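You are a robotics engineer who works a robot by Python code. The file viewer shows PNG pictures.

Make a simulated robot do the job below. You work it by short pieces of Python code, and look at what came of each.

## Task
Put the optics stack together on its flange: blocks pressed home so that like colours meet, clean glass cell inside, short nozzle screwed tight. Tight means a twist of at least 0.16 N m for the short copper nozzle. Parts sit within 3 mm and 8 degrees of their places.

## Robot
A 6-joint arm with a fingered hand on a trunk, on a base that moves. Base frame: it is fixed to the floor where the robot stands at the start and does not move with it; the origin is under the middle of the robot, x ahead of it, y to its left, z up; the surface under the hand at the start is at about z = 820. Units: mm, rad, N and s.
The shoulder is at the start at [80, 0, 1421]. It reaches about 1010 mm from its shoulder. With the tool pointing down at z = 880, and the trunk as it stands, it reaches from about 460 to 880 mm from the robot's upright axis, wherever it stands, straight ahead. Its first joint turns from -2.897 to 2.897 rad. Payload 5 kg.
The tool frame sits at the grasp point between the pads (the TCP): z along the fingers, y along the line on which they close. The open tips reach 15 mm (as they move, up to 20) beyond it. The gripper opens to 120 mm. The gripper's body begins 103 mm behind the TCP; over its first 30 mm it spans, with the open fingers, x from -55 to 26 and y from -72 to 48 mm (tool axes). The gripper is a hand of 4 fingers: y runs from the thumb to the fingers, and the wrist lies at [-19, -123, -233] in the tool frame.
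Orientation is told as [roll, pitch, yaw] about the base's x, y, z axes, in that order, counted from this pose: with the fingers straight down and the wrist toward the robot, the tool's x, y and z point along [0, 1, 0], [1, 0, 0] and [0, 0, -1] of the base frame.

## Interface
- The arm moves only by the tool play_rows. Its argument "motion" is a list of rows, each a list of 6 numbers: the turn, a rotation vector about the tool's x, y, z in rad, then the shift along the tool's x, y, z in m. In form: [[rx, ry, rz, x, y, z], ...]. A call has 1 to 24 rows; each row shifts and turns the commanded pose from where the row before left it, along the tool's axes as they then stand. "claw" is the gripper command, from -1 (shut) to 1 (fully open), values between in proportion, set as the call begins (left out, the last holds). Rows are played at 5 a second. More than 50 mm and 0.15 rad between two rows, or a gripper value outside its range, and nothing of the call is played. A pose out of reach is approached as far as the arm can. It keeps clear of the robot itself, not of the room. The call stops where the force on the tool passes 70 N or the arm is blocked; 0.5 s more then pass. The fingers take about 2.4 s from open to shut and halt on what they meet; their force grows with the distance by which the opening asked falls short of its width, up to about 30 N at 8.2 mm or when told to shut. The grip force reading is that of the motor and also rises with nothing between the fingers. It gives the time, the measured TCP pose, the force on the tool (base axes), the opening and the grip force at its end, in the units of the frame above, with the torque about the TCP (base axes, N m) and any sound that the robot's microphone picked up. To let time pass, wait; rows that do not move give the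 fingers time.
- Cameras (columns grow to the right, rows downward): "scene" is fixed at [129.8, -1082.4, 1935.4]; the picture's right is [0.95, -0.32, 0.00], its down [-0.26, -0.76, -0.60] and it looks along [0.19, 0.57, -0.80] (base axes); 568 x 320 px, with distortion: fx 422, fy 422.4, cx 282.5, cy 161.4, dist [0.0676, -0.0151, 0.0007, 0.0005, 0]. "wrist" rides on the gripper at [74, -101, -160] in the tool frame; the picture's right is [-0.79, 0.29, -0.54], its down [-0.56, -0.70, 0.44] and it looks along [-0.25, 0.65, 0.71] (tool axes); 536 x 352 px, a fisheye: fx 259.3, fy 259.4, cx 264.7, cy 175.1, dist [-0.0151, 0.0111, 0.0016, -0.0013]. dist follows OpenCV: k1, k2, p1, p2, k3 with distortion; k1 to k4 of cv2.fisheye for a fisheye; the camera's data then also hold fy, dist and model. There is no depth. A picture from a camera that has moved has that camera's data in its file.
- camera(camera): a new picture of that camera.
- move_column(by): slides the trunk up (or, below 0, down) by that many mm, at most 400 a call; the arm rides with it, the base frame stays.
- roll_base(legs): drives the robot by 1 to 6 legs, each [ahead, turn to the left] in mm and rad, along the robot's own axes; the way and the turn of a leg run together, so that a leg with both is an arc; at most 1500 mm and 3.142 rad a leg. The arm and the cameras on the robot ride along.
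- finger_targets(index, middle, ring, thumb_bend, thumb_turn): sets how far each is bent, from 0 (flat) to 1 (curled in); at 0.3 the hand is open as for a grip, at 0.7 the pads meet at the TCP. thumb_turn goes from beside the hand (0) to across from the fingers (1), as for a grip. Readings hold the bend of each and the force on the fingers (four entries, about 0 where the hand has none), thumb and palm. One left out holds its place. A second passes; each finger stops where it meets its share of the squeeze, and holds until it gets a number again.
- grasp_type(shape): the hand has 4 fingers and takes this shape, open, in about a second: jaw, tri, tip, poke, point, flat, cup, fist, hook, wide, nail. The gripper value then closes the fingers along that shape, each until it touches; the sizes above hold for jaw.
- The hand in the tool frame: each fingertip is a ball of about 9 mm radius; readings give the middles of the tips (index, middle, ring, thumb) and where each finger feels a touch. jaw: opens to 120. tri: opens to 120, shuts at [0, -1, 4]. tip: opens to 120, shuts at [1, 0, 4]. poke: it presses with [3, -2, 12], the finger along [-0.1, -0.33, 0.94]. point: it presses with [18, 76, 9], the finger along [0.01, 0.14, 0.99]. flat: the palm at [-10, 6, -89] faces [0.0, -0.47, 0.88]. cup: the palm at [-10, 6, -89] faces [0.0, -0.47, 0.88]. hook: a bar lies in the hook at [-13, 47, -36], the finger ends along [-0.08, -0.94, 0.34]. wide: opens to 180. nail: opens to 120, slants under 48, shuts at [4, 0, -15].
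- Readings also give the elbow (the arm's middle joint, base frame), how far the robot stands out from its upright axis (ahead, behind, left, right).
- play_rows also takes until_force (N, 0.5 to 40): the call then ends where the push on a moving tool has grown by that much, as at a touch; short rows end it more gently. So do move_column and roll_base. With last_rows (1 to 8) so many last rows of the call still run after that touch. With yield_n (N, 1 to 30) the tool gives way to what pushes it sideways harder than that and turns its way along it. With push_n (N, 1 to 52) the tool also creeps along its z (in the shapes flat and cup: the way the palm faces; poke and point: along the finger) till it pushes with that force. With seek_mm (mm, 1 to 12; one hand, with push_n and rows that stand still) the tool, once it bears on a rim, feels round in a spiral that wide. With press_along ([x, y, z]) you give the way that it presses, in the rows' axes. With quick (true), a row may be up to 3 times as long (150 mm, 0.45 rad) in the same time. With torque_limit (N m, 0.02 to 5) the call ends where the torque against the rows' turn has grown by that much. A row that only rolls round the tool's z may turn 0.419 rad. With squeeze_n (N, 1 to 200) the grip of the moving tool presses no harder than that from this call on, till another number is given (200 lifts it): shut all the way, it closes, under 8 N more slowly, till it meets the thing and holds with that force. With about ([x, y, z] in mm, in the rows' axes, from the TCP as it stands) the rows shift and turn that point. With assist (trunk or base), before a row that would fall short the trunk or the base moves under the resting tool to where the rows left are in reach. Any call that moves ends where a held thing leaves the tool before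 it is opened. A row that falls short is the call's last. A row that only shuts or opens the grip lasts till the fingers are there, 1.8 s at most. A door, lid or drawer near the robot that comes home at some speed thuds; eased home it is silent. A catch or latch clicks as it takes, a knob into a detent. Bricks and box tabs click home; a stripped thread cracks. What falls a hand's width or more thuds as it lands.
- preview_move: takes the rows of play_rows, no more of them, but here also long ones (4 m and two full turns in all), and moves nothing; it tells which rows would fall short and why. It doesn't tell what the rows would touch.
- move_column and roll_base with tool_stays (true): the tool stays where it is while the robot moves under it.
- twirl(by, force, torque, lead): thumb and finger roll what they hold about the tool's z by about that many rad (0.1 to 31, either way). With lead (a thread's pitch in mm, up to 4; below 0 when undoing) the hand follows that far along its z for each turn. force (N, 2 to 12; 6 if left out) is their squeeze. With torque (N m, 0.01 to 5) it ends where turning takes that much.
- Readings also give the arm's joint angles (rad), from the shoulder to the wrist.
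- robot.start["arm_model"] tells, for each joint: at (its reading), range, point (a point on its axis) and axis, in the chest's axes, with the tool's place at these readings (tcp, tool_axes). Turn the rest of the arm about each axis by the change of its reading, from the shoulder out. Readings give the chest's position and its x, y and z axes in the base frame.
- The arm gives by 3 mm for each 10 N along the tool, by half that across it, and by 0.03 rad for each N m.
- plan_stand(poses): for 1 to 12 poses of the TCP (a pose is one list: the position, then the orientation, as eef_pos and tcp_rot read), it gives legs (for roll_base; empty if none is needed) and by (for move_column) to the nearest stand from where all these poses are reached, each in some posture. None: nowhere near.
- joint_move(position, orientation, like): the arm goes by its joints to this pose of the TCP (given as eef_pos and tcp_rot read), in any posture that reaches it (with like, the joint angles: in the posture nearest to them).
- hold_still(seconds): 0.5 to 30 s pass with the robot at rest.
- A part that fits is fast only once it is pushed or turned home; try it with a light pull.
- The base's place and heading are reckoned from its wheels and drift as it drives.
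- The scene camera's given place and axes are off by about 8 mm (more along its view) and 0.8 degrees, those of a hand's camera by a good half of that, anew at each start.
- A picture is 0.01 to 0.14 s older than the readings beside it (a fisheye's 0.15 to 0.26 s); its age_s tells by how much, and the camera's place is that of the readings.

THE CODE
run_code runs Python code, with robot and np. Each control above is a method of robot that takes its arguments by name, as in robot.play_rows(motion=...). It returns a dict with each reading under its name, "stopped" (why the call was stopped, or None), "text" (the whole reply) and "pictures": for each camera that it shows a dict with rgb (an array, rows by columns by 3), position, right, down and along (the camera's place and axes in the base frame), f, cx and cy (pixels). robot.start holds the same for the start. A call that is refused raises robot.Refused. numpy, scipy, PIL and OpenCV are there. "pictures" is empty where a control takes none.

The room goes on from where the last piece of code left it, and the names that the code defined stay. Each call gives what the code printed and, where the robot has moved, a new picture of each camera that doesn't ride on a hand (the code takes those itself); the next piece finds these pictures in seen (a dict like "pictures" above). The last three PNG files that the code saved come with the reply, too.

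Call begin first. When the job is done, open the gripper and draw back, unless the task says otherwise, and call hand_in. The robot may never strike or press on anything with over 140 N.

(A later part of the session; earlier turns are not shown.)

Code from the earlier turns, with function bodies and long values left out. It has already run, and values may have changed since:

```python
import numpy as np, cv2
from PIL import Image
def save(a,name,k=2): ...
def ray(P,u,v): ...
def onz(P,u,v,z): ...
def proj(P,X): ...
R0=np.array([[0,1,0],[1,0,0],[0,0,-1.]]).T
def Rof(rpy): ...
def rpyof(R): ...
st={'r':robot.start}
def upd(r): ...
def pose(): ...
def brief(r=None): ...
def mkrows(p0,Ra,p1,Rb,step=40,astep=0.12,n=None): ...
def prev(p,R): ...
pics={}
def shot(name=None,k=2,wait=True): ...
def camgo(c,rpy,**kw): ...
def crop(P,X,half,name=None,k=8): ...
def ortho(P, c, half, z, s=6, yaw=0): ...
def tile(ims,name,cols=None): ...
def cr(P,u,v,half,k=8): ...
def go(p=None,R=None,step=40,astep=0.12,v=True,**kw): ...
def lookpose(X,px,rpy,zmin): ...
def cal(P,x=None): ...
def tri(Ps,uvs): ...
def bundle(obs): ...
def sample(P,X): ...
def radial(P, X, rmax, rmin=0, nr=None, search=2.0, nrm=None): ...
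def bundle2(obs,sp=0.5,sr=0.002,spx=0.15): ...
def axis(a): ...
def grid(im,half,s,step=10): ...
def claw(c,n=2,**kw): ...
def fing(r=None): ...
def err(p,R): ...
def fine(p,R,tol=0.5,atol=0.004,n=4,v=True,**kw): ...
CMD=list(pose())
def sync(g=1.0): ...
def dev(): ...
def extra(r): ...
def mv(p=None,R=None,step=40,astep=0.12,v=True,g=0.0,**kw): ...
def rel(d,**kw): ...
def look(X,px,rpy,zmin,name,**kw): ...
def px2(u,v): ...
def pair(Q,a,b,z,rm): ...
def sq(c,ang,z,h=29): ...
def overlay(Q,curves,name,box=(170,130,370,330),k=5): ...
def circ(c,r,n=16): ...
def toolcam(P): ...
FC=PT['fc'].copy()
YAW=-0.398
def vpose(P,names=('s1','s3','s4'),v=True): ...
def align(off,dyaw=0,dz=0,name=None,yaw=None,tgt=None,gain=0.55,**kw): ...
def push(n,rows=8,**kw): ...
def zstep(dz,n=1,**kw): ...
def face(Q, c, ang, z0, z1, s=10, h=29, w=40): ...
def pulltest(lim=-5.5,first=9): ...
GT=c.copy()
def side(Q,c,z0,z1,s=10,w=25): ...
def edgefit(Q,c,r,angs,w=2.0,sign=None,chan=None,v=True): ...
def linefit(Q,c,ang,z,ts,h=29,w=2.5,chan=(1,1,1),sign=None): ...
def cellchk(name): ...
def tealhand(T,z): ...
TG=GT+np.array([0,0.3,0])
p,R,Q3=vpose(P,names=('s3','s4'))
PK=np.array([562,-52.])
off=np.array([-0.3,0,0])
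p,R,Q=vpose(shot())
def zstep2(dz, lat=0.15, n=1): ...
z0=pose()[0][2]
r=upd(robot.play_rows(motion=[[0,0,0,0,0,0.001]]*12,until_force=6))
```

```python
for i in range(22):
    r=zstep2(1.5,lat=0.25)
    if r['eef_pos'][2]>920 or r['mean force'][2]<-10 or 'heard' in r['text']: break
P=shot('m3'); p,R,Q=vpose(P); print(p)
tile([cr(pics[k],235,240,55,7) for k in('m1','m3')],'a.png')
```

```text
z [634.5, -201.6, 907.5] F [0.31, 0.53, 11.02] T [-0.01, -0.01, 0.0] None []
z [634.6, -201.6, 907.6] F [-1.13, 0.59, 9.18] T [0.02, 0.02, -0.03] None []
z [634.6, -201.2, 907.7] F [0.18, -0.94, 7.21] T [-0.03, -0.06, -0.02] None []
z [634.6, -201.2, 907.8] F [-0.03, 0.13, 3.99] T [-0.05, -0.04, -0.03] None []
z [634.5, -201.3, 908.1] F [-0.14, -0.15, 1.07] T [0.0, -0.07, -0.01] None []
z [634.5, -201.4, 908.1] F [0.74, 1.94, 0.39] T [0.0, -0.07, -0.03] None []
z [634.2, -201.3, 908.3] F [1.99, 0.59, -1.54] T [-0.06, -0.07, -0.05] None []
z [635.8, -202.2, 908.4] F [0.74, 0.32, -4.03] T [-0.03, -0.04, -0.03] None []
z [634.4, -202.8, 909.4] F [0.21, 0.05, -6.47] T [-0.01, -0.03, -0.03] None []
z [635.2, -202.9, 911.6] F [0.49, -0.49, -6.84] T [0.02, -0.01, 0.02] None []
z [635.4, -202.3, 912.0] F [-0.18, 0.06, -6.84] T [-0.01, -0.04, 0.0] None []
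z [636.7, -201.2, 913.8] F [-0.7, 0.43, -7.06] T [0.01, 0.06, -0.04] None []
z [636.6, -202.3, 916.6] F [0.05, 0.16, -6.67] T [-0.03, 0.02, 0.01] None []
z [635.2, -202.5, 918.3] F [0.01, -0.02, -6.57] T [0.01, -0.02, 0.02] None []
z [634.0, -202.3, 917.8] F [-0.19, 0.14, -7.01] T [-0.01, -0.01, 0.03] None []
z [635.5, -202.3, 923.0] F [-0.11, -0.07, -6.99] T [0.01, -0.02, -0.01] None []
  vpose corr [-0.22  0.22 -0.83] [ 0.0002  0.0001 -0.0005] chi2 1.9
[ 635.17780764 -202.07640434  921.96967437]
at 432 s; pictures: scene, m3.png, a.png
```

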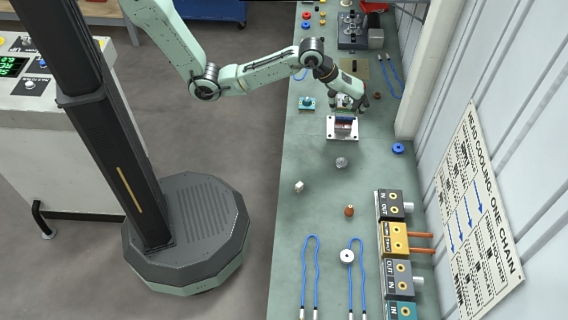

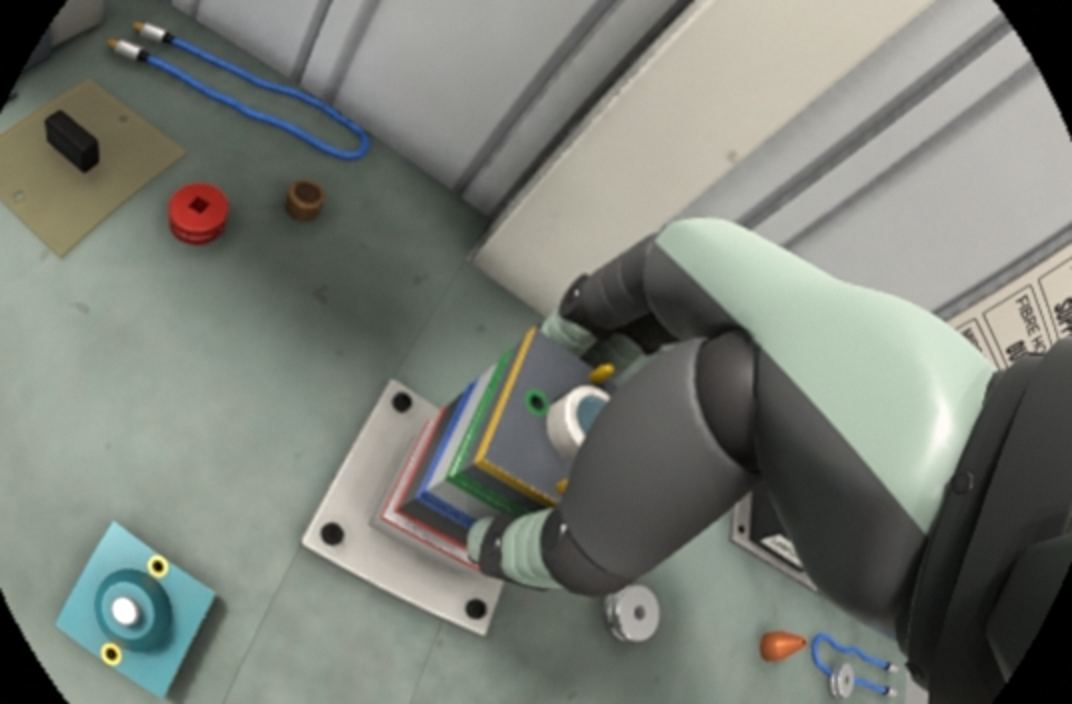

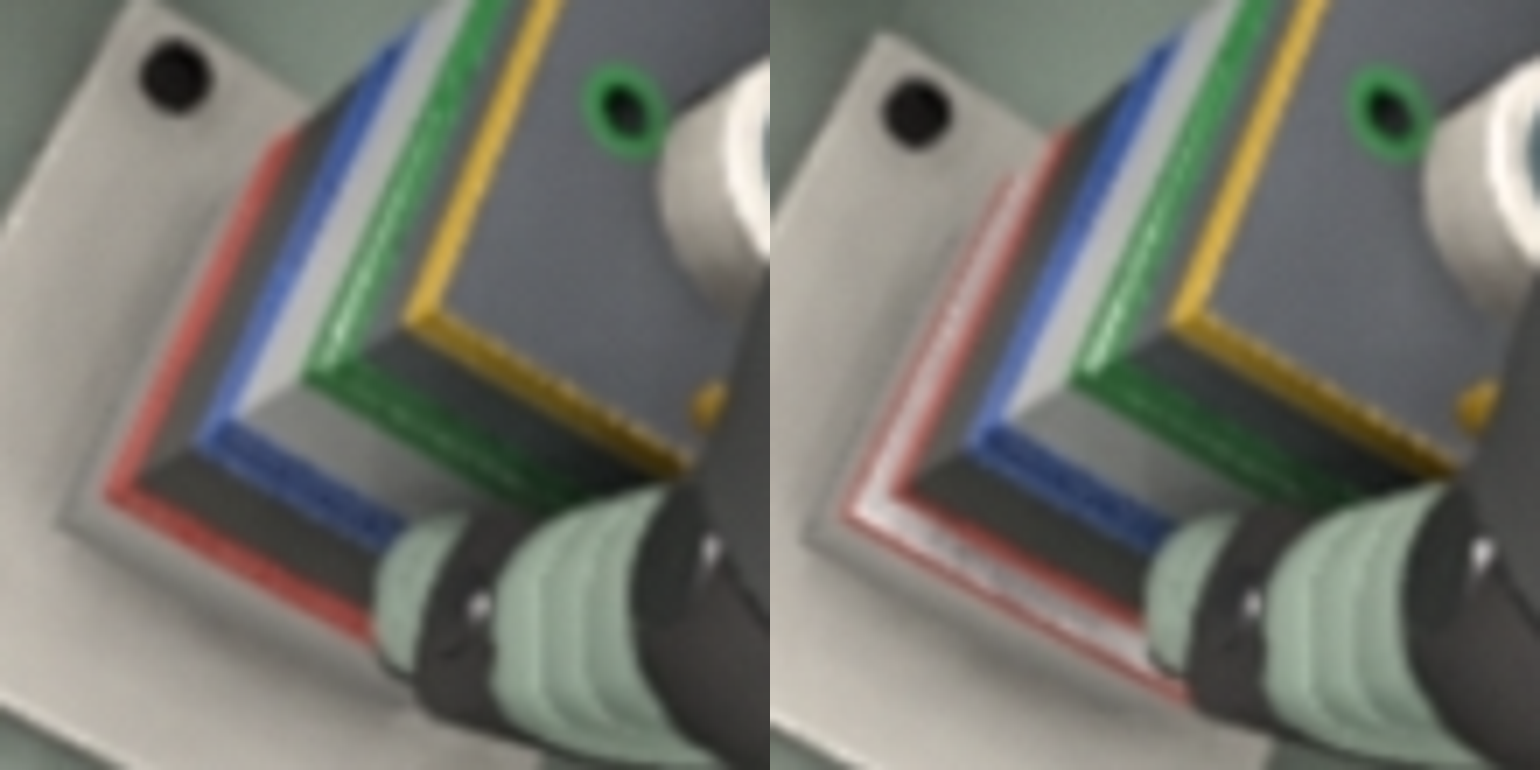

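```python
p1,R1,_=vpose(pics['m1']); off=(R1@R0.T).T@(np.array([*GT[:2],858])-p1); print(off)
align(off,tgt=GT,gain=0.5,dz=-2); align(off,tgt=GT,gain=0)
rel([0,0,-18],step=1.5,until_force=5); 
zstep2(0,lat=0.25)
push(6,5); push(10,5); push(15,5)
```

```text
vpose corr [0.12 0.26 0.44] [ 0.0001  0.     -0.0003] chi2 0.8
[ -1.65912517   0.64393908 -50.43748654]
  vpose corr [-0.25  0.18 -0.85] [ 0.0001  0.0002 -0.0004] chi2 2.0
  part at [ 633.7 -201.1  871.5] err [0.23 0.31] ang [ 0.0019 -0.0032  0.0004] F [0.3, 0.16, -7.24]
  vpose corr [ 0.21  0.95 -0.41] [ 0.0005 -0.0002 -0.0003] chi2 1.9
  part at [ 632.8 -199.6  868.9] err [ 1.16 -1.17] ang [ 0.0015 -0.0028  0.0003] F [-0.67, 0.12, -6.92]
t 435.3 pos [633.8, -200.8, 917.9] rot [-0.003, 0.002, -0.398] F [0.7, 0.7, -5.2] T [-0.03, 0.0, 0.05] gap 47.4 grip 24.7 stop stopped in row 5: the force on the tool changed by as much as was asked; the commanded pose now lies on the row's line, as far along as the tool got
   dev [-0.4 -0.  16.6] [-0.0005  0.0002  0.0003] ['touch: [[11.2, 27.5, 4.6], [-11.3, 26.3, 4.5], -, [-0.3, -31.3, 3.4]]', "joints allow a turn about the tool's z of: [1.745, -2.443]", "stopped in row 5: the force on the tool changed by as much as was asked; the commanded pose now lies on the row's line, as far along as the tool got"]
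z [634.1, -200.9, 917.8] F [0.06, -0.07, -4.88] T [-0.03, 0.04, 0.02] None []
t 437.5 pos [634.1, -200.5, 918.1] rot [-0.004, 0.002, -0.401] F [0.1, 1.5, 0.1] T [-0.04, 0.02, 0.0] gap 47.4 grip 25.2 stop None
   ['mean force: [-0.46, 1.55, -1.98]', 'touch: [[11.5, 28.0, 4.9], [-11.8, 27.0, 5.0], -, [1.0, -31.0, 3.3]]']
t 438.8 pos [635.1, -201.5, 907.7] rot [-0.004, -0.002, -0.402] F [-0.3, -1.7, -2.0] T [-0.06, -0.06, -0.04] gap 47.6 grip 25.1 stop None
   ['mean force: [0.61, -0.5, -3.2]', 'touch: [[12.3, 26.6, 5.1], [-11.3, 27.3, 4.6], -, [0.4, -31.1, 3.0]]']
t 440.0 pos [634.8, -202.5, 906.3] rot [-0.003, -0.006, -0.401] F [-0.1, -0.6, 7.0] T [-0.07, 0.01, 0.0] gap 47.6 grip 25.1 stop None
   ['mean force: [0.34, -0.51, 5.33]', 'touch: [[12.4, 27.0, 5.7], [-10.9, 27.3, 4.6], -, [0.4, -31.0, 2.0]]']
at 440 s; pictures: scene
```

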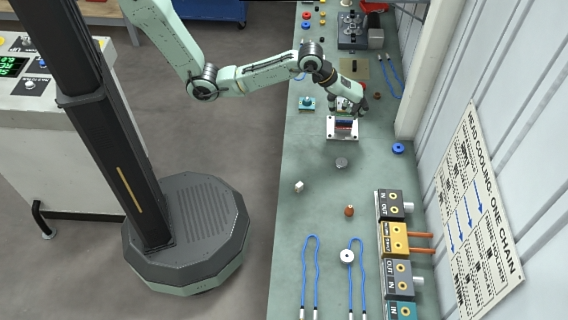

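```python
for n in (20,26,32):
    r=push(n,6)
    if 'heard' in r['text']: break
```

```text
t 441.5 pos [635.1, -202.6, 905.9] rot [-0.003, -0.009, -0.4] F [-1.1, -0.3, 13.7] T [0.02, 0.02, 0.03] gap 48.2 grip 25.2 stop None
   ['mean force: [-0.65, -0.52, 11.86]', 'touch: [[11.6, 27.4, 3.7], [-11.3, 27.2, 5.3], -, [-0.1, -30.5, 2.8]]']
t 442.9 pos [635.4, -200.9, 906.7] rot [-0.001, -0.011, -0.4] F [-1.6, 0.1, 17.3] T [0.02, 0.07, 0.05] gap 49.4 grip 25.0 stop None
   ['mean force: [-1.53, -0.55, 17.24]', 'touch: [[11.0, 26.9, 4.5], [-11.4, 26.0, 3.9], -, [-0.5, -31.3, 3.1]]']
t 444.3 pos [635.8, -202.2, 904.8] rot [-0.001, -0.019, -0.399] F [-0.8, -0.5, 23.0] T [-0.03, -0.01, 0.02] gap 49.7 grip 24.8 stop None
   ['mean force: [-2.16, -0.01, 22.7]', 'touch: [[10.6, 25.9, 3.6], [-12.5, 26.4, 3.8], -, [-0.8, -32.2, 2.6]]']
at 444 s; pictures: scene
```

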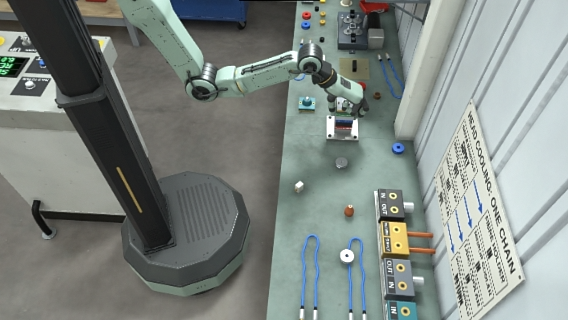

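```python
z0=None
for i in range(26):
    r=zstep2(1.5 if st['r']['mean force'][2]>2 else 0.8,lat=0.25)
    if z0 is None and r['mean force'][2]<0: z0=r['eef_pos'][2]
    if r['mean force'][2]<-8.5 or (z0 and r['eef_pos'][2]>z0+3.5) or 'heard' in r['text']: break
```

```text
z [635.7, -202.2, 904.8] F [-0.74, 0.48, 22.57] T [0.03, -0.06, 0.06] None []
z [635.4, -202.1, 904.9] F [1.8, -0.78, 20.26] T [-0.05, -0.07, 0.02] None []
z [635.4, -202.1, 905.0] F [0.71, -0.36, 17.37] T [0.0, -0.1, 0.02] None []
z [635.4, -202.0, 905.1] F [0.72, -0.77, 15.96] T [-0.04, -0.12, 0.05] None []
z [635.5, -202.1, 905.1] F [-0.36, 0.47, 14.66] T [-0.03, -0.07, 0.03] None []
z [635.3, -202.0, 905.2] F [1.16, -0.73, 12.35] T [-0.05, -0.1, 0.04] None []
z [635.4, -201.9, 905.3] F [-0.68, -1.78, 10.77] T [-0.04, -0.16, 0.02] None []
z [636.7, -201.4, 905.7] F [0.34, -0.25, 7.83] T [-0.02, -0.1, -0.01] None []
z [636.6, -201.4, 905.9] F [0.45, -0.58, 4.79] T [-0.03, -0.12, 0.03] None []
z [636.5, -201.4, 906.0] F [0.82, -0.59, 2.91] T [-0.05, -0.12, 0.02] None []
z [635.8, -201.3, 906.2] F [2.0, -0.73, 1.11] T [-0.11, -0.16, 0.01] None []
z [635.9, -201.7, 906.3] F [1.52, 1.1, -1.18] T [-0.06, -0.18, 0.02] None []
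z [636.1, -201.6, 906.4] F [0.51, 1.41, -2.34] T [-0.03, -0.15, 0.02] None []
z [636.3, -201.6, 906.7] F [0.42, 0.33, -3.97] T [-0.04, -0.07, -0.02] None []
z [635.7, -203.1, 907.6] F [0.09, 0.03, -6.1] T [0.02, -0.02, 0.0] None []
z [635.4, -203.1, 908.0] F [0.57, -0.19, -7.15] T [-0.02, 0.01, -0.01] None []
z [635.7, -203.2, 908.1] F [-0.08, -0.33, -6.86] T [-0.05, 0.01, -0.03] None []
z [635.9, -200.7, 907.9] F [-0.8, 0.43, -7.28] T [0.01, 0.03, -0.02] None []
z [637.3, -202.6, 910.0] F [-0.49, 0.28, -6.7] T [-0.04, -0.01, 0.02] None []
at 461 s; pictures: scene
```

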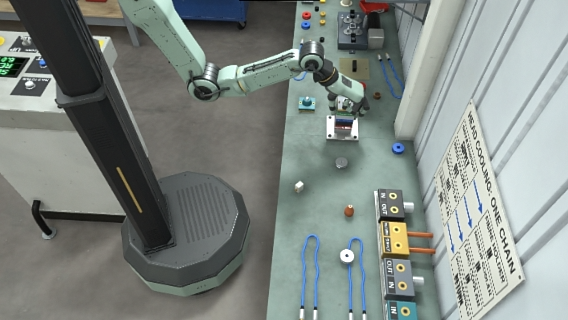

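```python
r=upd(robot.play_rows(motion=[[0,0,0,0,0,0.001]]*12,until_force=7)); brief(); print(extra(r))
claw(0.5,6); sync(); brief()
rel([0,0,75],step=12,g=0.5)
fw=np.array([np.cos(YAW),np.sin(YAW),0]); lf=np.array([-np.sin(YAW),np.cos(YAW),0])
RB=Rof([0.6,0,YAW]); gD=np.array([GT[0],GT[1],880.])+1.2*fw-2.5*lf
prev(gD-RB[:,2]*90,RB)
mv(gD-RB[:,2]*110+[0,0,10],RB,step=15,astep=0.08,g=0.5)
mv(gD-RB[:,2]*50,RB,step=12,g=0.5)
P=shot('m4'); print(dev())
```

```text
t 463.6 pos [635.1, -201.6, 907.5] rot [-0.005, 0.0, -0.402] F [-0.8, 0.3, -4.6] T [-0.04, -0.07, -0.01] gap 48.8 grip 25.2 stop stopped in row 8: the force on the tool changed by as much as was asked; the commanded pose now lies on the row's line, as far along as the tool got
['touch: [[11.0, 27.5, 3.6], [-11.4, 27.0, 3.8], -, [-1.0, -30.7, 2.1]]', "joints allow a turn about the tool's z of: [1.745, -2.443]", "stopped in row 8: the force on the tool changed by as much as was asked; the commanded pose now lies on the row's line, as far along as the tool got"]
t 466.1 pos [635.1, -201.7, 907.3] rot [-0.004, 0.003, -0.4] F [0.0, -0.3, 0.2] T [0.0, 0.01, -0.01] gap 88.9 grip 0.0 stop None
t 468.5 pos [636.5, -202.0, 979.3] rot [-0.004, 0.003, -0.4] F [-0.7, 0.0, 0.1] T [-0.01, 0.02, 0.0] gap 88.9 grip 0.0 stop None
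   dev [ 1.4 -0.3 -3. ] [-0. -0.  0.] ["joints allow a turn about the tool's z of: [1.396, -1.745]"]
every row is in reach
fingertips at the last pose, as now bent (base frame): [[669.0, -260.0, 958.0], [662.0, -277.0, 946.0], [582.0, -306.0, 991.0], [564.0, -227.0, 953.0]]
t 470.6 pos [612.1, -262.1, 979.6] rot [0.603, -0.004, -0.397] F [0.1, 0.5, 0.7] T [0.0, 0.02, -0.01] gap 88.9 grip 0.1 stop None
   dev [ 2.1 -1.3 -1.2] [ 0.0012 -0.0048  0.001 ] ["joints allow a turn about the tool's z of: [1.396, -1.571]"]
t 472.2 pos [624.2, -230.3, 920.8] rot [0.604, -0.007, -0.397] F [0.2, 0.6, -0.2] T [-0.05, 0.01, 0.0] gap 89.0 grip 0.1 stop None
   dev [ 1.1 -0.7 -0.5] [ 0.001 -0.008  0.001] ["joints allow a turn about the tool's z of: [1.571, -1.396]"]
(array([ 0.4, -0.6, -0. ]), array([ 0.0005, -0.004 ,  0.0005]))
at 473 s; pictures: scene, m4.png
```

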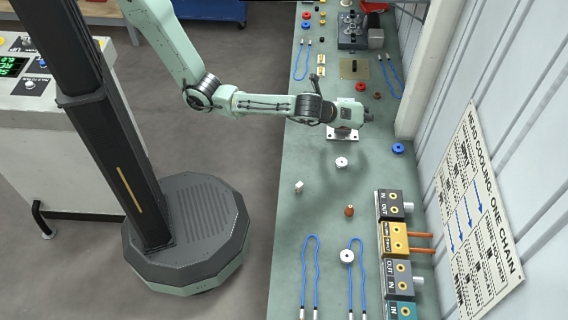

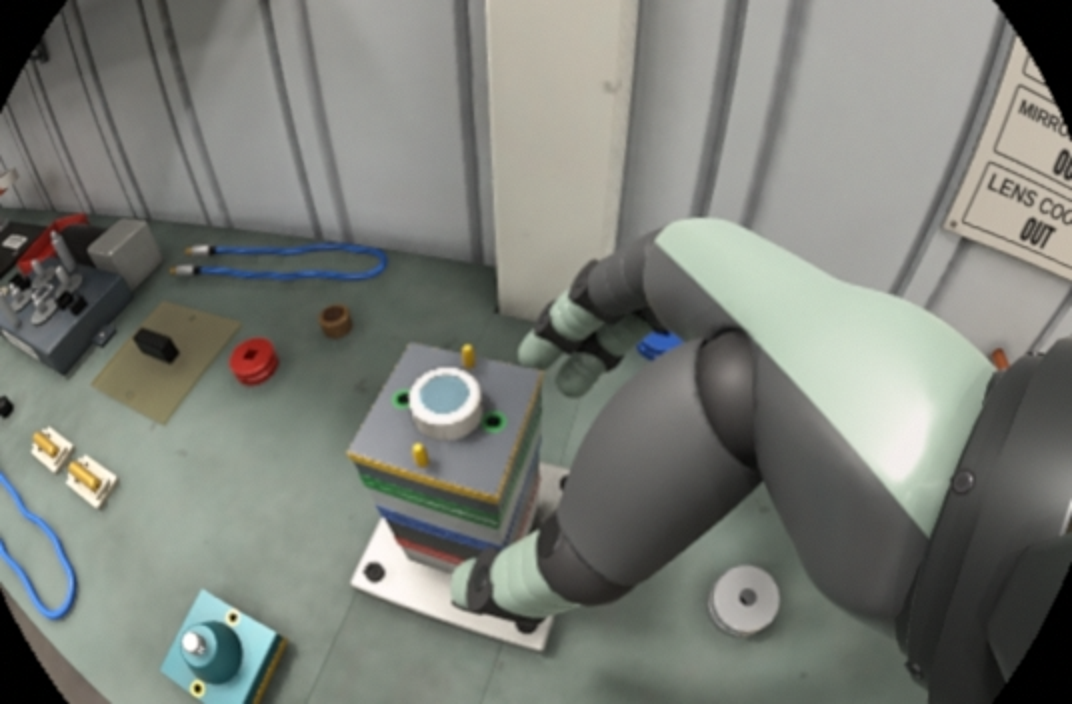

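```python
mv(gD,RB,step=5,until_force=3); fing()
if not st['r']['stopped']:
    claw(-1,9,squeeze_n=25); brief(); fing(); print(extra(st['r']))
P=shot('m5')
```

```text
t 475.1 pos [633.6, -202.4, 879.6] rot [0.604, -0.007, -0.397] F [0.3, -0.2, -0.4] T [-0.01, -0.02, -0.02] gap 89.0 grip 0.0 stop None
   dev [-0.5  1.1 -0.4] [ 0.001 -0.008  0.001] ["joints allow a turn about the tool's z of: [2.618, -1.396]"]
gap 89.0 grip 0.0 bend [0.4, 0.4, 0.95, 0.4, 0.99] ff [0.0, 0.0, 0.0, 0.0, 0.0, 0.0] tips [[11.4, 53.6, 5.1], [-10.9, 53.7, 4.3], [-33.2, -9.0, -65.6], [0.1, -55.9, 3.1]] []
t 478.7 pos [633.6, -202.6, 879.5] rot [0.603, 0.001, -0.396] F [0.3, -0.2, -0.1] T [0.0, 0.02, 0.1] gap 50.9 grip 25.1 stop None
gap 50.9 grip 25.1 bend [0.53, 0.53, 1.0, 0.55, 1.0] ff [11.5, 11.3, 0.0, 0.0, 22.9, 0.0] tips [[11.3, 34.2, 4.5], [-12.2, 34.0, 4.0], [-32.7, -6.3, -78.3], [0.3, -36.6, 3.3]] [('touch', [[10.9, 28.7, 3.5], [-12.4, 28.2, 3.7], None, [-0.4, -29.9, 2.7]])]
['mean force: [0.07, 0.02, -0.07]', 'touch: [[10.9, 28.7, 3.5], [-12.4, 28.2, 3.7], -, [-0.4, -29.9, 2.7]]', "joints allow a turn about the tool's z of: [2.618, -1.396]"]
at 479 s; pictures: scene, m5.png
```

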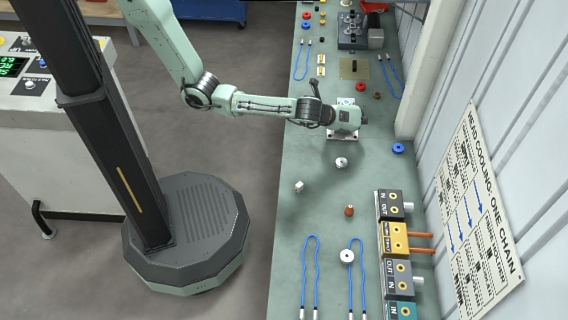

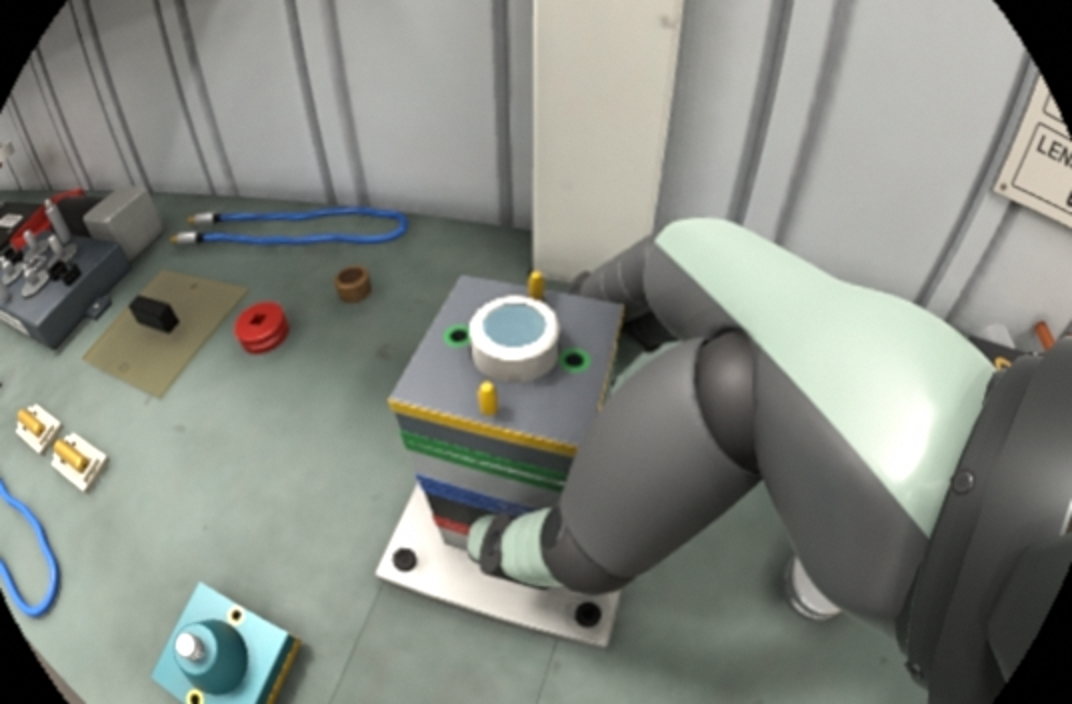

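```python
dn=[float(x) for x in pose()[1].T@np.array([0,0,-1.])]
for n in (6,10,14,20):
    r=push(n,6,press_along=dn)
    if 'heard' in r['text']: break
```

```text
t 480.6 pos [633.0, -204.4, 878.3] rot [0.605, 0.0, -0.394] F [-0.7, 1.9, 6.1] T [0.03, -0.01, 0.14] gap 50.9 grip 24.7 stop None
   ['mean force: [-0.7, 1.03, 5.16]', 'touch: [[10.9, 27.9, 4.2], [-12.5, 27.9, 4.1], -, [0.1, -29.4, 2.4]]', 'heard: snap']
at 481 s; pictures: scene
```

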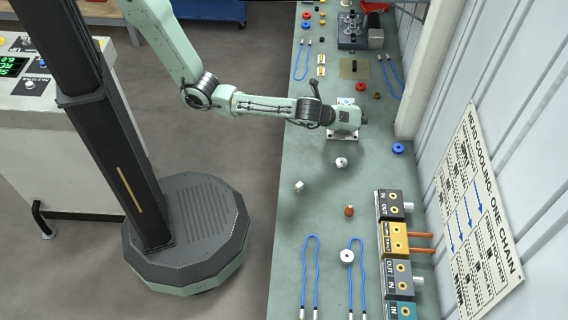

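```python
zstep2(1.5,lat=0.25); zstep2(1.2,lat=0.25)
claw(0.5,6); print(extra(st['r'])); sync(); brief()
mv(gD-RB[:,2]*50,RB,step=8); mv(gD-RB[:,2]*110+[0,0,15],RB,step=15,g=0.5)
mv([560,-200,1005],[0,0,YAW],step=20,astep=0.08,g=0.5)
mv([560,-52.5,990],step=25,g=0.5)
mv([560,-52.5,872],step=20,g=0.5)
P=shot('k10'); Q=cal(P)
A=radial(Q,np.array([559,-52.6,832.5])-24.2*fw,5,search=3); cT2=A+24.2*fw; print(cT2)
overlay(Q,[sq(cT2,YAW,832.5),sq(cT2,YAW,819)],'a.png',box=(170,170,310,310),k=6)
```

```text
z [633.0, -204.4, 878.5] F [-0.16, 1.39, 3.88] T [0.01, -0.04, 0.12] None []
z [633.0, -204.3, 878.5] F [-0.32, 1.12, 2.77] T [0.02, -0.01, 0.12] None []
['mean force: [0.05, -0.09, 0.73]', "joints allow a turn about the tool's z of: [2.618, -1.396]"]
t 485.0 pos [632.7, -204.1, 878.1] rot [0.603, 0.004, -0.397] F [-0.4, 0.4, -0.1] T [-0.01, 0.02, 0.02] gap 87.6 grip 0.1 stop None
t 486.8 pos [623.5, -228.9, 921.4] rot [0.603, -0.008, -0.399] F [0.1, 1.4, 0.4] T [0.01, 0.02, -0.01] gap 87.6 grip 0.1 stop None
   dev [0.4 0.7 0.1] [-0.0003 -0.0085 -0.001 ] ["joints allow a turn about the tool's z of: [1.571, -1.396]"]
t 488.2 pos [611.0, -258.9, 986.8] rot [0.603, -0.006, -0.399] F [0.5, 0.3, -0.5] T [-0.02, -0.01, 0.03] gap 87.6 grip 0.1 stop None
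   dev [1.  1.9 1. ] [ 0.0004 -0.0067 -0.001 ] ["joints allow a turn about the tool's z of: [1.222, -1.745]"]
t 490.2 pos [560.3, -198.3, 1005.3] rot [0.002, -0.002, -0.401] F [0.0, 0.4, -0.3] T [0.04, 0.01, 0.02] gap 87.6 grip 0.1 stop None
   dev [0.3 1.7 0.3] [ 0.0011 -0.0026 -0.003 ] ["joints allow a turn about the tool's z of: [1.047, -1.222]"]
t 491.9 pos [560.6, -55.4, 990.2] rot [-0.005, 0.0, -0.399] F [-0.3, 0.3, 0.8] T [0.02, 0.01, 0.01] gap 87.6 grip 0.1 stop None
   dev [ 0.6 -2.9  0.2] [-0.0051  0.0033  0.0005] ["joints allow a turn about the tool's z of: [0.873, -1.396]"]
t 493.6 pos [559.8, -53.2, 872.5] rot [-0.005, 0.002, -0.399] F [-0.4, -0.3, -0.9] T [-0.01, -0.01, 0.01] gap 87.6 grip 0.1 stop None
   dev [-0.2 -0.7  0.5] [-0.0018  0.0035  0.0003] ["joints allow a turn about the tool's z of: [1.222, -1.92]"]
[560.11567383 -53.32399902 832.5       ]
at 494 s; pictures: scene, k10.png, a.png
```

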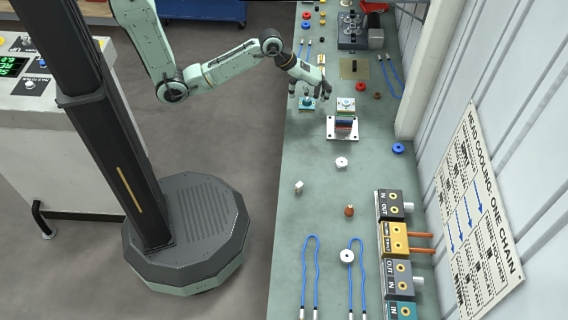

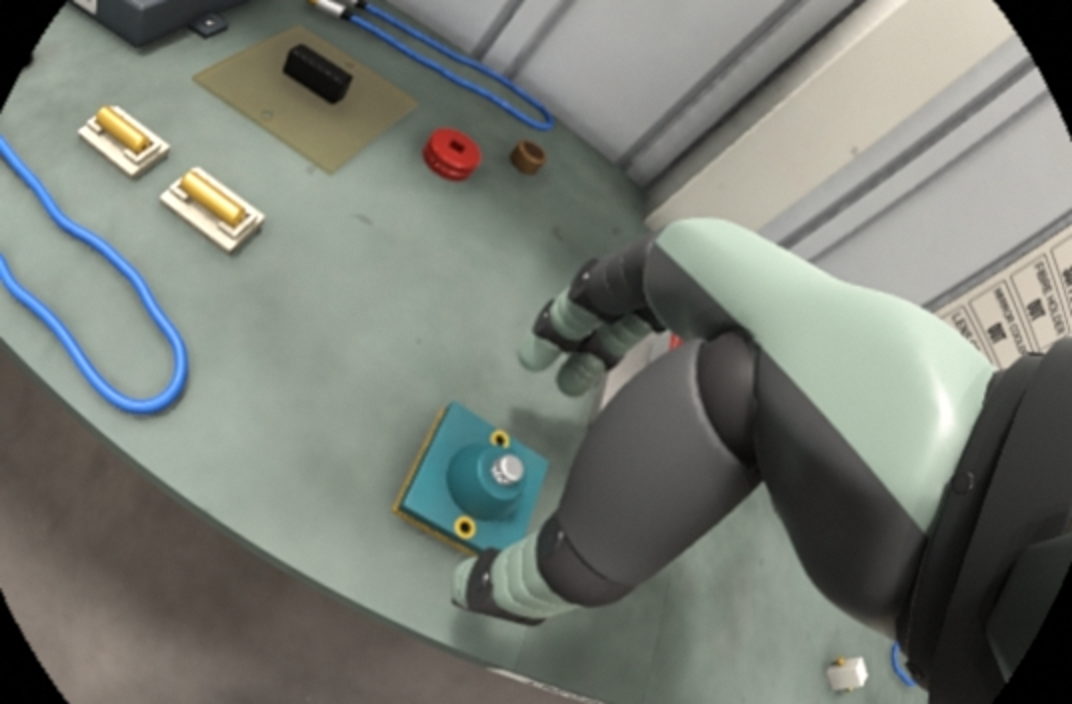

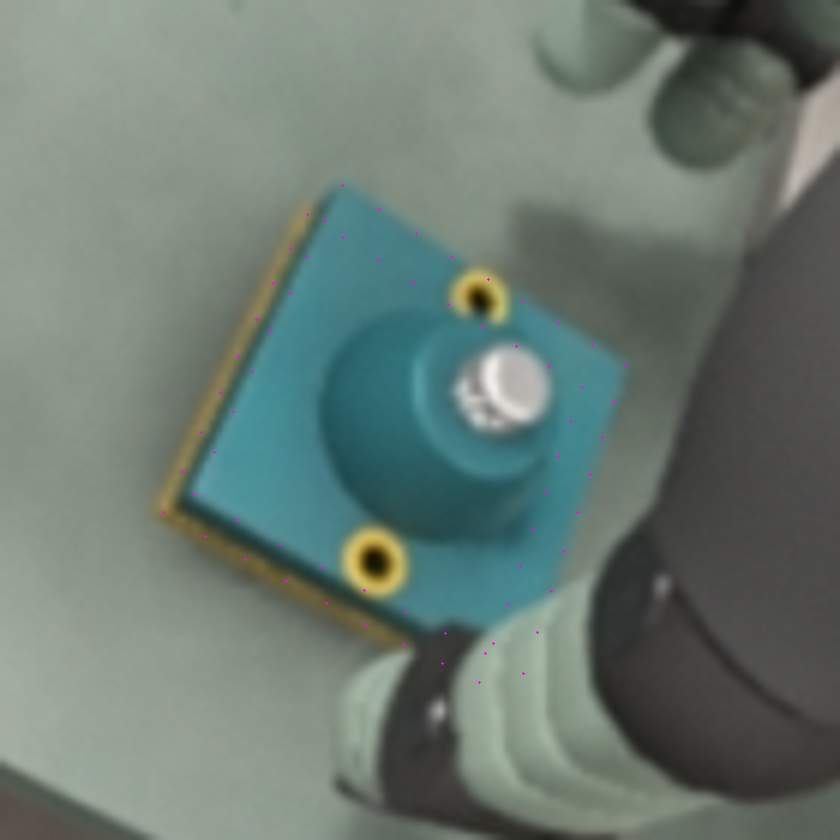

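```python
claw(0.25,3)
mv([cT2[0]+0.3,cT2[1],843],step=8)
rel([0,0,-12],step=1.5,until_force=2.5); fing()
rel([0,0,1.0]); 
claw(-1,9,squeeze_n=24); brief(); fing(); ztt=832.3-pose()[0][2]; print(ztt)
rel([0,0,12],step=4); mv([CMD[0][0],CMD[0][1],1000],step=25); fing()
mv([FC[0],FC[1],1000],[0,0,YAW],step=25,g=0.6)
mv([FC[0]+0.5,FC[1],982],step=8,g=0.5)
P=shot('k11'); T=toolcam(P); cc=tealhand(T,-2.2); fing()
p,R,Q=vpose(P); print(p)
a=overlay(T,[sq(cc,0,-2.2),sq(cc,0,-16.2)],None,box=(185,160,315,300),k=6)
b=overlay(Q,[sq(GT,YAW,941.3)],None,box=(185,160,315,300),k=6)
tile([a,b],'a.png')
```

```text
t 496.4 pos [559.4, -51.7, 843.4] rot [-0.005, 0.0, -0.399] F [0.6, 0.2, -0.3] T [0.01, -0.01, -0.04] gap 74.0 grip 0.0 stop None
   dev [-1.   1.6  0.4] [-0.0017 -0.0001  0.0001] ["joints allow a turn about the tool's z of: [1.396, -2.094]"]
t 498.4 pos [559.9, -53.2, 834.7] rot [-0.005, -0.001, -0.399] F [0.8, -0.3, 1.2] T [-0.01, -0.05, 0.02] gap 73.8 grip 0.1 stop stopped in row 8: the force on the tool changed by as much as was asked; the commanded pose now lies on the row's line, as far along as the tool got
   dev [-0.5  0.1  3.7] [-0.0021 -0.001   0.0001] ['touch: [-, [-17.1, 46.2, 15.2], -, -]', "joints allow a turn about the tool's z of: [1.396, -2.269]", "stopped in row 8: the force on the tool changed by as much as was asked; the commanded pose now lies on the row's line, as far along as the tool got"]
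gap 73.8 grip 0.1 bend [0.45, 0.45, 0.95, 0.46, 0.99] ff [0.0, 0.5, 0.1, 0.0, 0.0, 0.1] tips [[10.3, 46.7, 5.7], [-10.7, 47.0, 5.1], [-33.4, -8.7, -65.7], [0.0, -47.0, 3.4]] [('touch', [None, [-17.1, 46.2, 15.2], None, None])]
t 498.9 pos [559.3, -52.1, 835.8] rot [-0.005, -0.001, -0.399] F [0.0, 0.3, 0.2] T [0.02, -0.01, 0.04] gap 73.8 grip 0.0 stop None
   dev [-0.6  1.1  0.1] [-0.  0.  0.] ["joints allow a turn about the tool's z of: [1.396, -2.269]"]
t 502.0 pos [559.6, -52.2, 835.7] rot [-0.003, 0.0, -0.399] F [0.0, -0.2, 0.2] T [0.03, 0.01, -0.01] gap 50.5 grip 23.9 stop None
gap 50.5 grip 23.9 bend [0.53, 0.53, 1.0, 0.55, 1.0] ff [11.9, 10.5, 0.0, 0.1, 22.7, 0.1] tips [[11.0, 34.4, 5.1], [-12.4, 34.0, 4.1], [-34.0, -5.4, -77.6], [-0.3, -36.5, 3.1]] [('touch', [[11.2, 27.8, 5.5], [-11.4, 28.4, 4.5], None, [0.4, -29.4, 2.7]])]
-3.400000000000091
t 503.0 pos [560.5, -51.6, 846.0] rot [-0.003, -0.001, -0.399] F [-0.3, -0.1, -1.4] T [-0.01, -0.05, 0.01] gap 50.2 grip 23.3 stop None
   dev [ 0.6  1.6 -1.7] [ 0.0018 -0.0008  0.    ] ['touch: [[10.9, 28.2, 4.9], [-11.7, 27.8, 4.0], -, [-0.1, -29.6, 2.9]]', "joints allow a turn about the tool's z of: [1.396, -2.094]"]
t 504.7 pos [558.7, -50.7, 999.0] rot [-0.003, -0.001, -0.399] F [1.2, 0.0, -2.0] T [0.0, 0.02, 0.0] gap 50.5 grip 24.0 stop None
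   dev [-1.2  2.5 -1. ] [ 0.0018 -0.0008  0.    ] ['touch: [[10.6, 28.2, 5.2], [-12.4, 28.4, 3.4], -, [0.1, -30.3, 3.6]]', "joints allow a turn about the tool's z of: [0.698, -1.396]"]
gap 50.5 grip 24.0 bend [0.53, 0.53, 1.0, 0.55, 1.0] ff [11.9, 10.5, 0.1, 0.1, 22.5, 0.1] tips [[11.0, 34.4, 5.1], [-12.4, 34.0, 4.1], [-34.0, -5.4, -77.6], [-0.3, -36.5, 3.1]] [('touch', [[10.6, 28.2, 5.2], [-12.4, 28.4, 3.4], None, [0.1, -30.3, 3.6]])]
t 506.6 pos [634.7, -200.3, 1000.6] rot [0.007, -0.003, -0.396] F [0.3, 0.4, -1.0] T [-0.03, -0.04, 0.0] gap 50.4 grip 23.8 stop None
   dev [0.8 0.5 0.6] [ 0.0053 -0.0055  0.002 ] ['touch: [[10.9, 27.5, 4.7], [-11.6, 28.4, 3.8], -, [-0.3, -30.4, 2.7]]', "joints allow a turn about the tool's z of: [1.222, -1.571]"]
t 507.6 pos [634.8, -199.2, 982.2] rot [0.007, -0.003, -0.396] F [0.4, 0.5, -1.4] T [-0.01, 0.0, 0.01] gap 50.4 grip 24.2 stop None
   dev [0.4 1.6 0.2] [ 0.0021 -0.0022  0.0008] ['touch: [[11.3, 28.5, 5.1], [-12.4, 27.4, 4.4], -, [-0.8, -29.6, 2.6]]', "joints allow a turn about the tool's z of: [1.396, -1.571]"]
  circle [-24.77  -0.11   4.91] rms 0.09
  circle [23.67 -0.3   4.71] rms 0.15
z -2.2 c [-0.55 -0.2  -2.2 ] L 48.44 ang -0.0039
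gap 50.4 grip 24.2 bend [0.53, 0.53, 1.0, 0.55, 1.0] ff [11.8, 10.6, 0.0, 0.0, 22.4, 0.0] tips [[11.0, 34.4, 5.1], [-12.4, 34.0, 4.1], [-34.0, -5.4, -77.6], [-0.3, -36.5, 3.1]] [('touch', [[11.6, 27.6, 5.0], [-11.8, 27.4, 3.9], None, [-0.8, -30.1, 2.5]])]
  vpose corr [-0.33  0.19 -0.08] [ 0.0002  0.0003 -0.0003] chi2 0.4
[ 634.47388792 -199.11110225  982.41887057]
at 508 s; pictures: scene, k11.png, a.png
```

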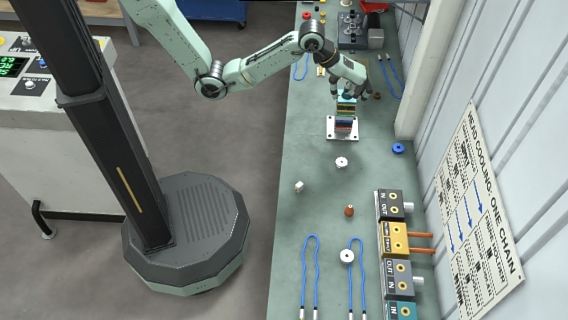

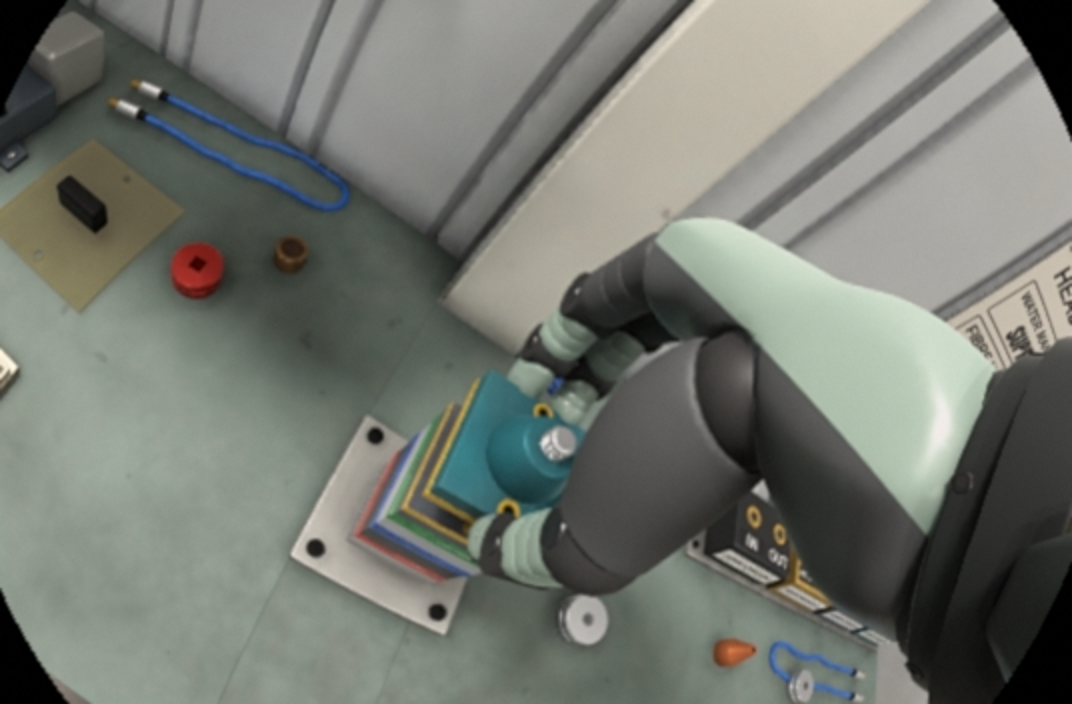

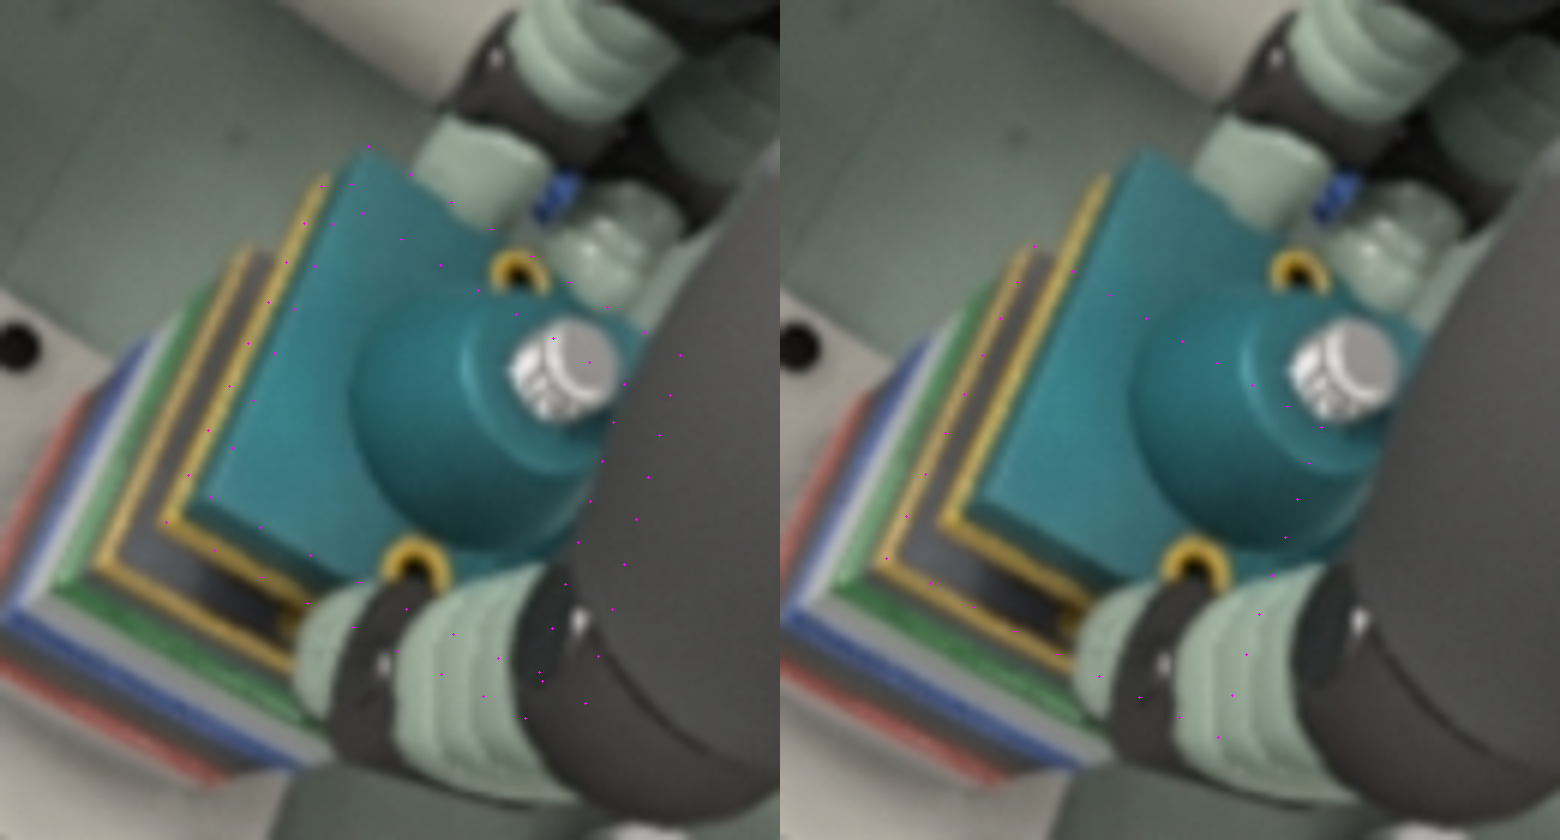

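```python
SND=[]
def upd(r):
    st['r']=r
    for l in r['text'].split('\n'):
        if l.startswith('heard'): SND.append((r['clock'],l)); print('   >>>',r['clock'],l)
    return r
off=np.array([-0.45,-0.3,-16.5]); TG=GT+np.array([0,0.3,0])
align(off,tgt=TG,gain=0.5,dz=-6); align(off,tgt=TG,gain=0.4,dz=-4)
for i in range(5):
    P=shot(); p,R,Q=vpose(P,v=False); b=p+R@R0.T@off
    if np.linalg.norm((TG-b)[:2])<0.8: print('ok',b); CMD[0],CMD[1]=p,R; break
    align(off,tgt=TG,gain=0.4)
n0=len(SND)
rel([0,0,-17],step=1.2,until_force=3.5)
Q=align(off,tgt=TG,gain=0,name='k12')
```

```text
vpose corr [-0.29  0.18 -0.04] [ 0.0002  0.0003 -0.0004] chi2 0.4
  part at [ 634.  -199.1  966. ] err [-0.03 -1.33] ang [-0.0055  0.0052 -0.0016] F [0.19, 0.24, -1.69]
  vpose corr [-0.18  0.8  -0.04] [ 0.0007  0.0002 -0.0002] chi2 1.4
  part at [ 633.1 -198.   959.5] err [ 0.86 -2.51] ang [ 0.0034 -0.0008  0.0002] F [-0.06, -0.33, -1.55]
  vpose corr [ 1.34  1.12 -0.17] [ 0.0009 -0.0009 -0.0004] chi2 6.2
  part at [ 636.9 -201.7  954.4] err [-2.97  1.27] ang [0.0032 0.0003 0.0004] F [-0.22, -0.07, -1.42]
  vpose corr [-0.79  0.2  -0.41] [0.0001 0.0009 0.0004] chi2 1.9
  part at [ 631.9 -201.6  953.1] err [2.09 1.11] ang [ 0.004  -0.0016 -0.0004] F [-0.03, 0.12, -1.12]
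  vpose corr [-1.15  0.17 -0.25] [-0.      0.0015  0.0003] chi2 3.9
  part at [ 631.8 -201.3  953.6] err [2.19 0.87] ang [-0.006   0.0022 -0.0003] F [0.18, 0.18, -1.45]
  vpose corr [-0.44  0.61 -0.17] [ 0.0005  0.0006 -0.0003] chi2 1.7
  part at [ 634.8 -199.6  954.5] err [-0.83 -0.88] ang [-0.0066  0.0031  0.0003] F [-0.31, 0.01, -1.37]
  vpose corr [ 0.37  0.91 -0.35] [0.0007 0.     0.0001] chi2 2.8
  part at [ 634.9 -200.9  954.4] err [-1.    0.45] ang [0.0015 0.0001 0.0019] F [0.1, 0.01, -1.4]
t 521.0 pos [635.2, -200.2, 960.1] rot [-0.002, -0.001, -0.4] F [0.2, -0.4, 0.0] T [0.04, 0.0, -0.02] gap 50.2 grip 24.4 stop stopped in row 12: the force on the tool changed by as much as was asked; the commanded pose now lies on the row's line, as far along as the tool got
   dev [0.1 0.4 6.2] [-0.0013 -0.0001 -0.0008] ['touch: [[11.0, 28.2, 4.4], [-11.9, 28.5, 3.6], -, [-0.4, -29.3, 3.0]]', "joints allow a turn about the tool's z of: [1.396, -1.745]", "stopped in row 12: the force on the tool changed by as much as was asked; the commanded pose now lies on the row's line, as far along as the tool got"]
  vpose corr [-0.76 -0.29  0.02] [-0.0003  0.0007 -0.0004] chi2 1.6
  part at [ 633.9 -200.6  943.6] err [0.05 0.17] ang [ 0.0025 -0.0006  0.0024] F [-0.25, -0.38, 0.02]
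at 522 s; pictures: scene, k12.png
```

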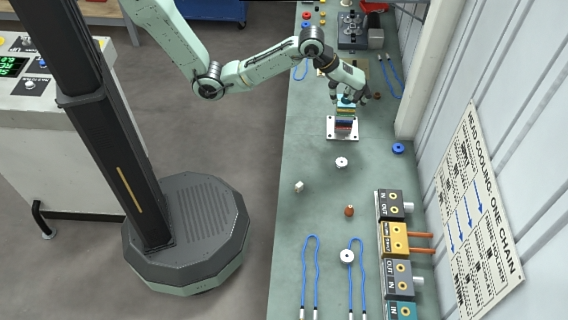

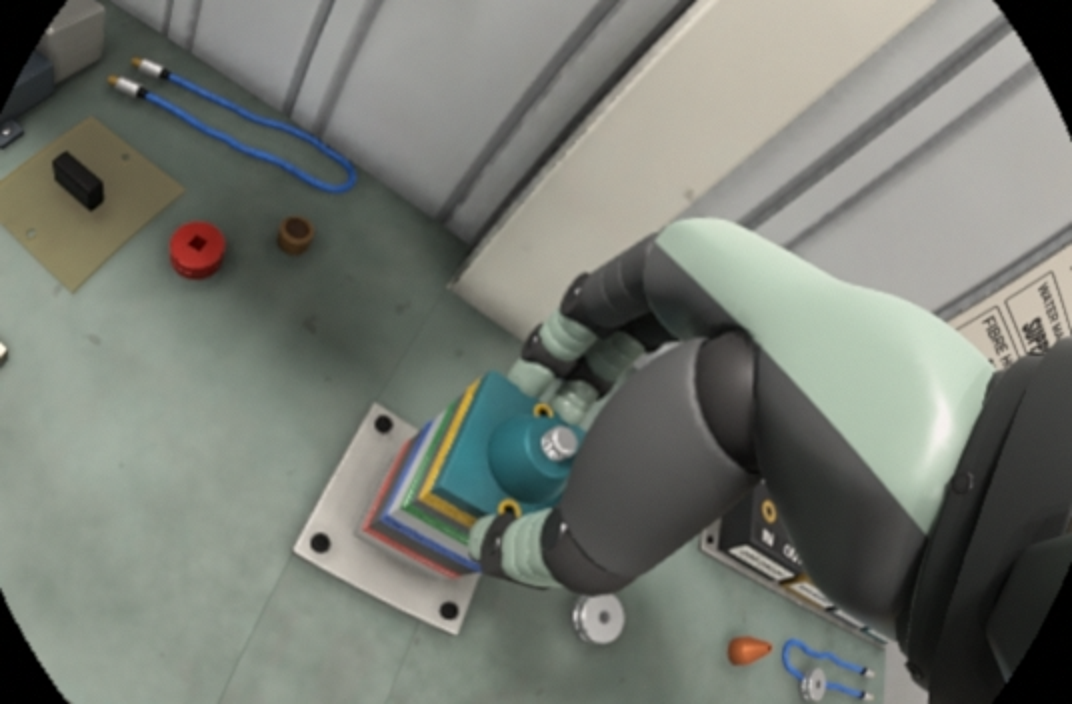

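```python
for n in (7,9,12):
    r=push(n,6)
    if len(SND)>n0: break
if len(SND)>n0 and 'snap' in SND[-1][1]:
    zstep2(1.0,lat=0.2)
    claw(0.45,6); sync(); brief()
    rel([0,0,55],step=12,g=0.5)
    look([FC[0],FC[1],970],(170,250),[0,0.1,-0.4],1005,'c10',g=0.5)
    p,R,Q2=vpose(pics['c10'],names=('s3','s4'))
    Image.fromarray(face(Q3,GT,YAW+np.pi,945,995,s=14,h=0,w=30)).save('a.png')
print(SND)
```

```text
>>> 522.9 heard: snap
t 522.9 pos [635.5, -200.5, 959.9] rot [-0.002, 0.001, -0.4] F [-1.1, -0.1, 6.1] T [0.03, -0.04, -0.02] gap 50.2 grip 24.1 stop None
   ['mean force: [-0.37, -0.11, 4.27]', 'touch: [[11.1, 28.0, 5.3], [-11.7, 27.7, 4.1], -, [-0.2, -30.1, 3.2]]', 'heard: snap']
z [635.5, -200.5, 960.1] F [-0.2, 0.29, 3.39] T [-0.03, -0.04, 0.02] None []
t 527.2 pos [635.5, -200.6, 960.5] rot [-0.001, 0.003, -0.396] F [0.6, -0.8, 0.2] T [-0.05, 0.02, -0.02] gap 86.2 grip 0.0 stop None
t 528.7 pos [635.4, -200.4, 1012.4] rot [-0.001, 0.002, -0.396] F [-1.3, 0.1, 0.4] T [0.0, 0.02, -0.01] gap 86.2 grip 0.0 stop None
   dev [-0.1  0.2 -3.1] [-0.0004 -0.0009 -0.    ] ["joints allow a turn about the tool's z of: [1.222, -1.571]"]
t 529.5 pos [653.4, -265.2, 1013.4] rot [0.003, 0.104, -0.397] F [0.4, 0.9, 0.3] T [-0.01, -0.02, 0.01] gap 86.2 grip 0.0 stop None
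   dev [ 0.5 -0.2 -2.4] [0.0043 0.0025 0.0027] ["joints allow a turn about the tool's z of: [1.396, -1.92]"]
  vpose corr [0.24 0.01 0.27] [ 0.0001 -0.0002 -0.0003] chi2 0.7
[(522.9, 'heard: snap')]
at 530 s; pictures: scene, c10.png, a.png
```

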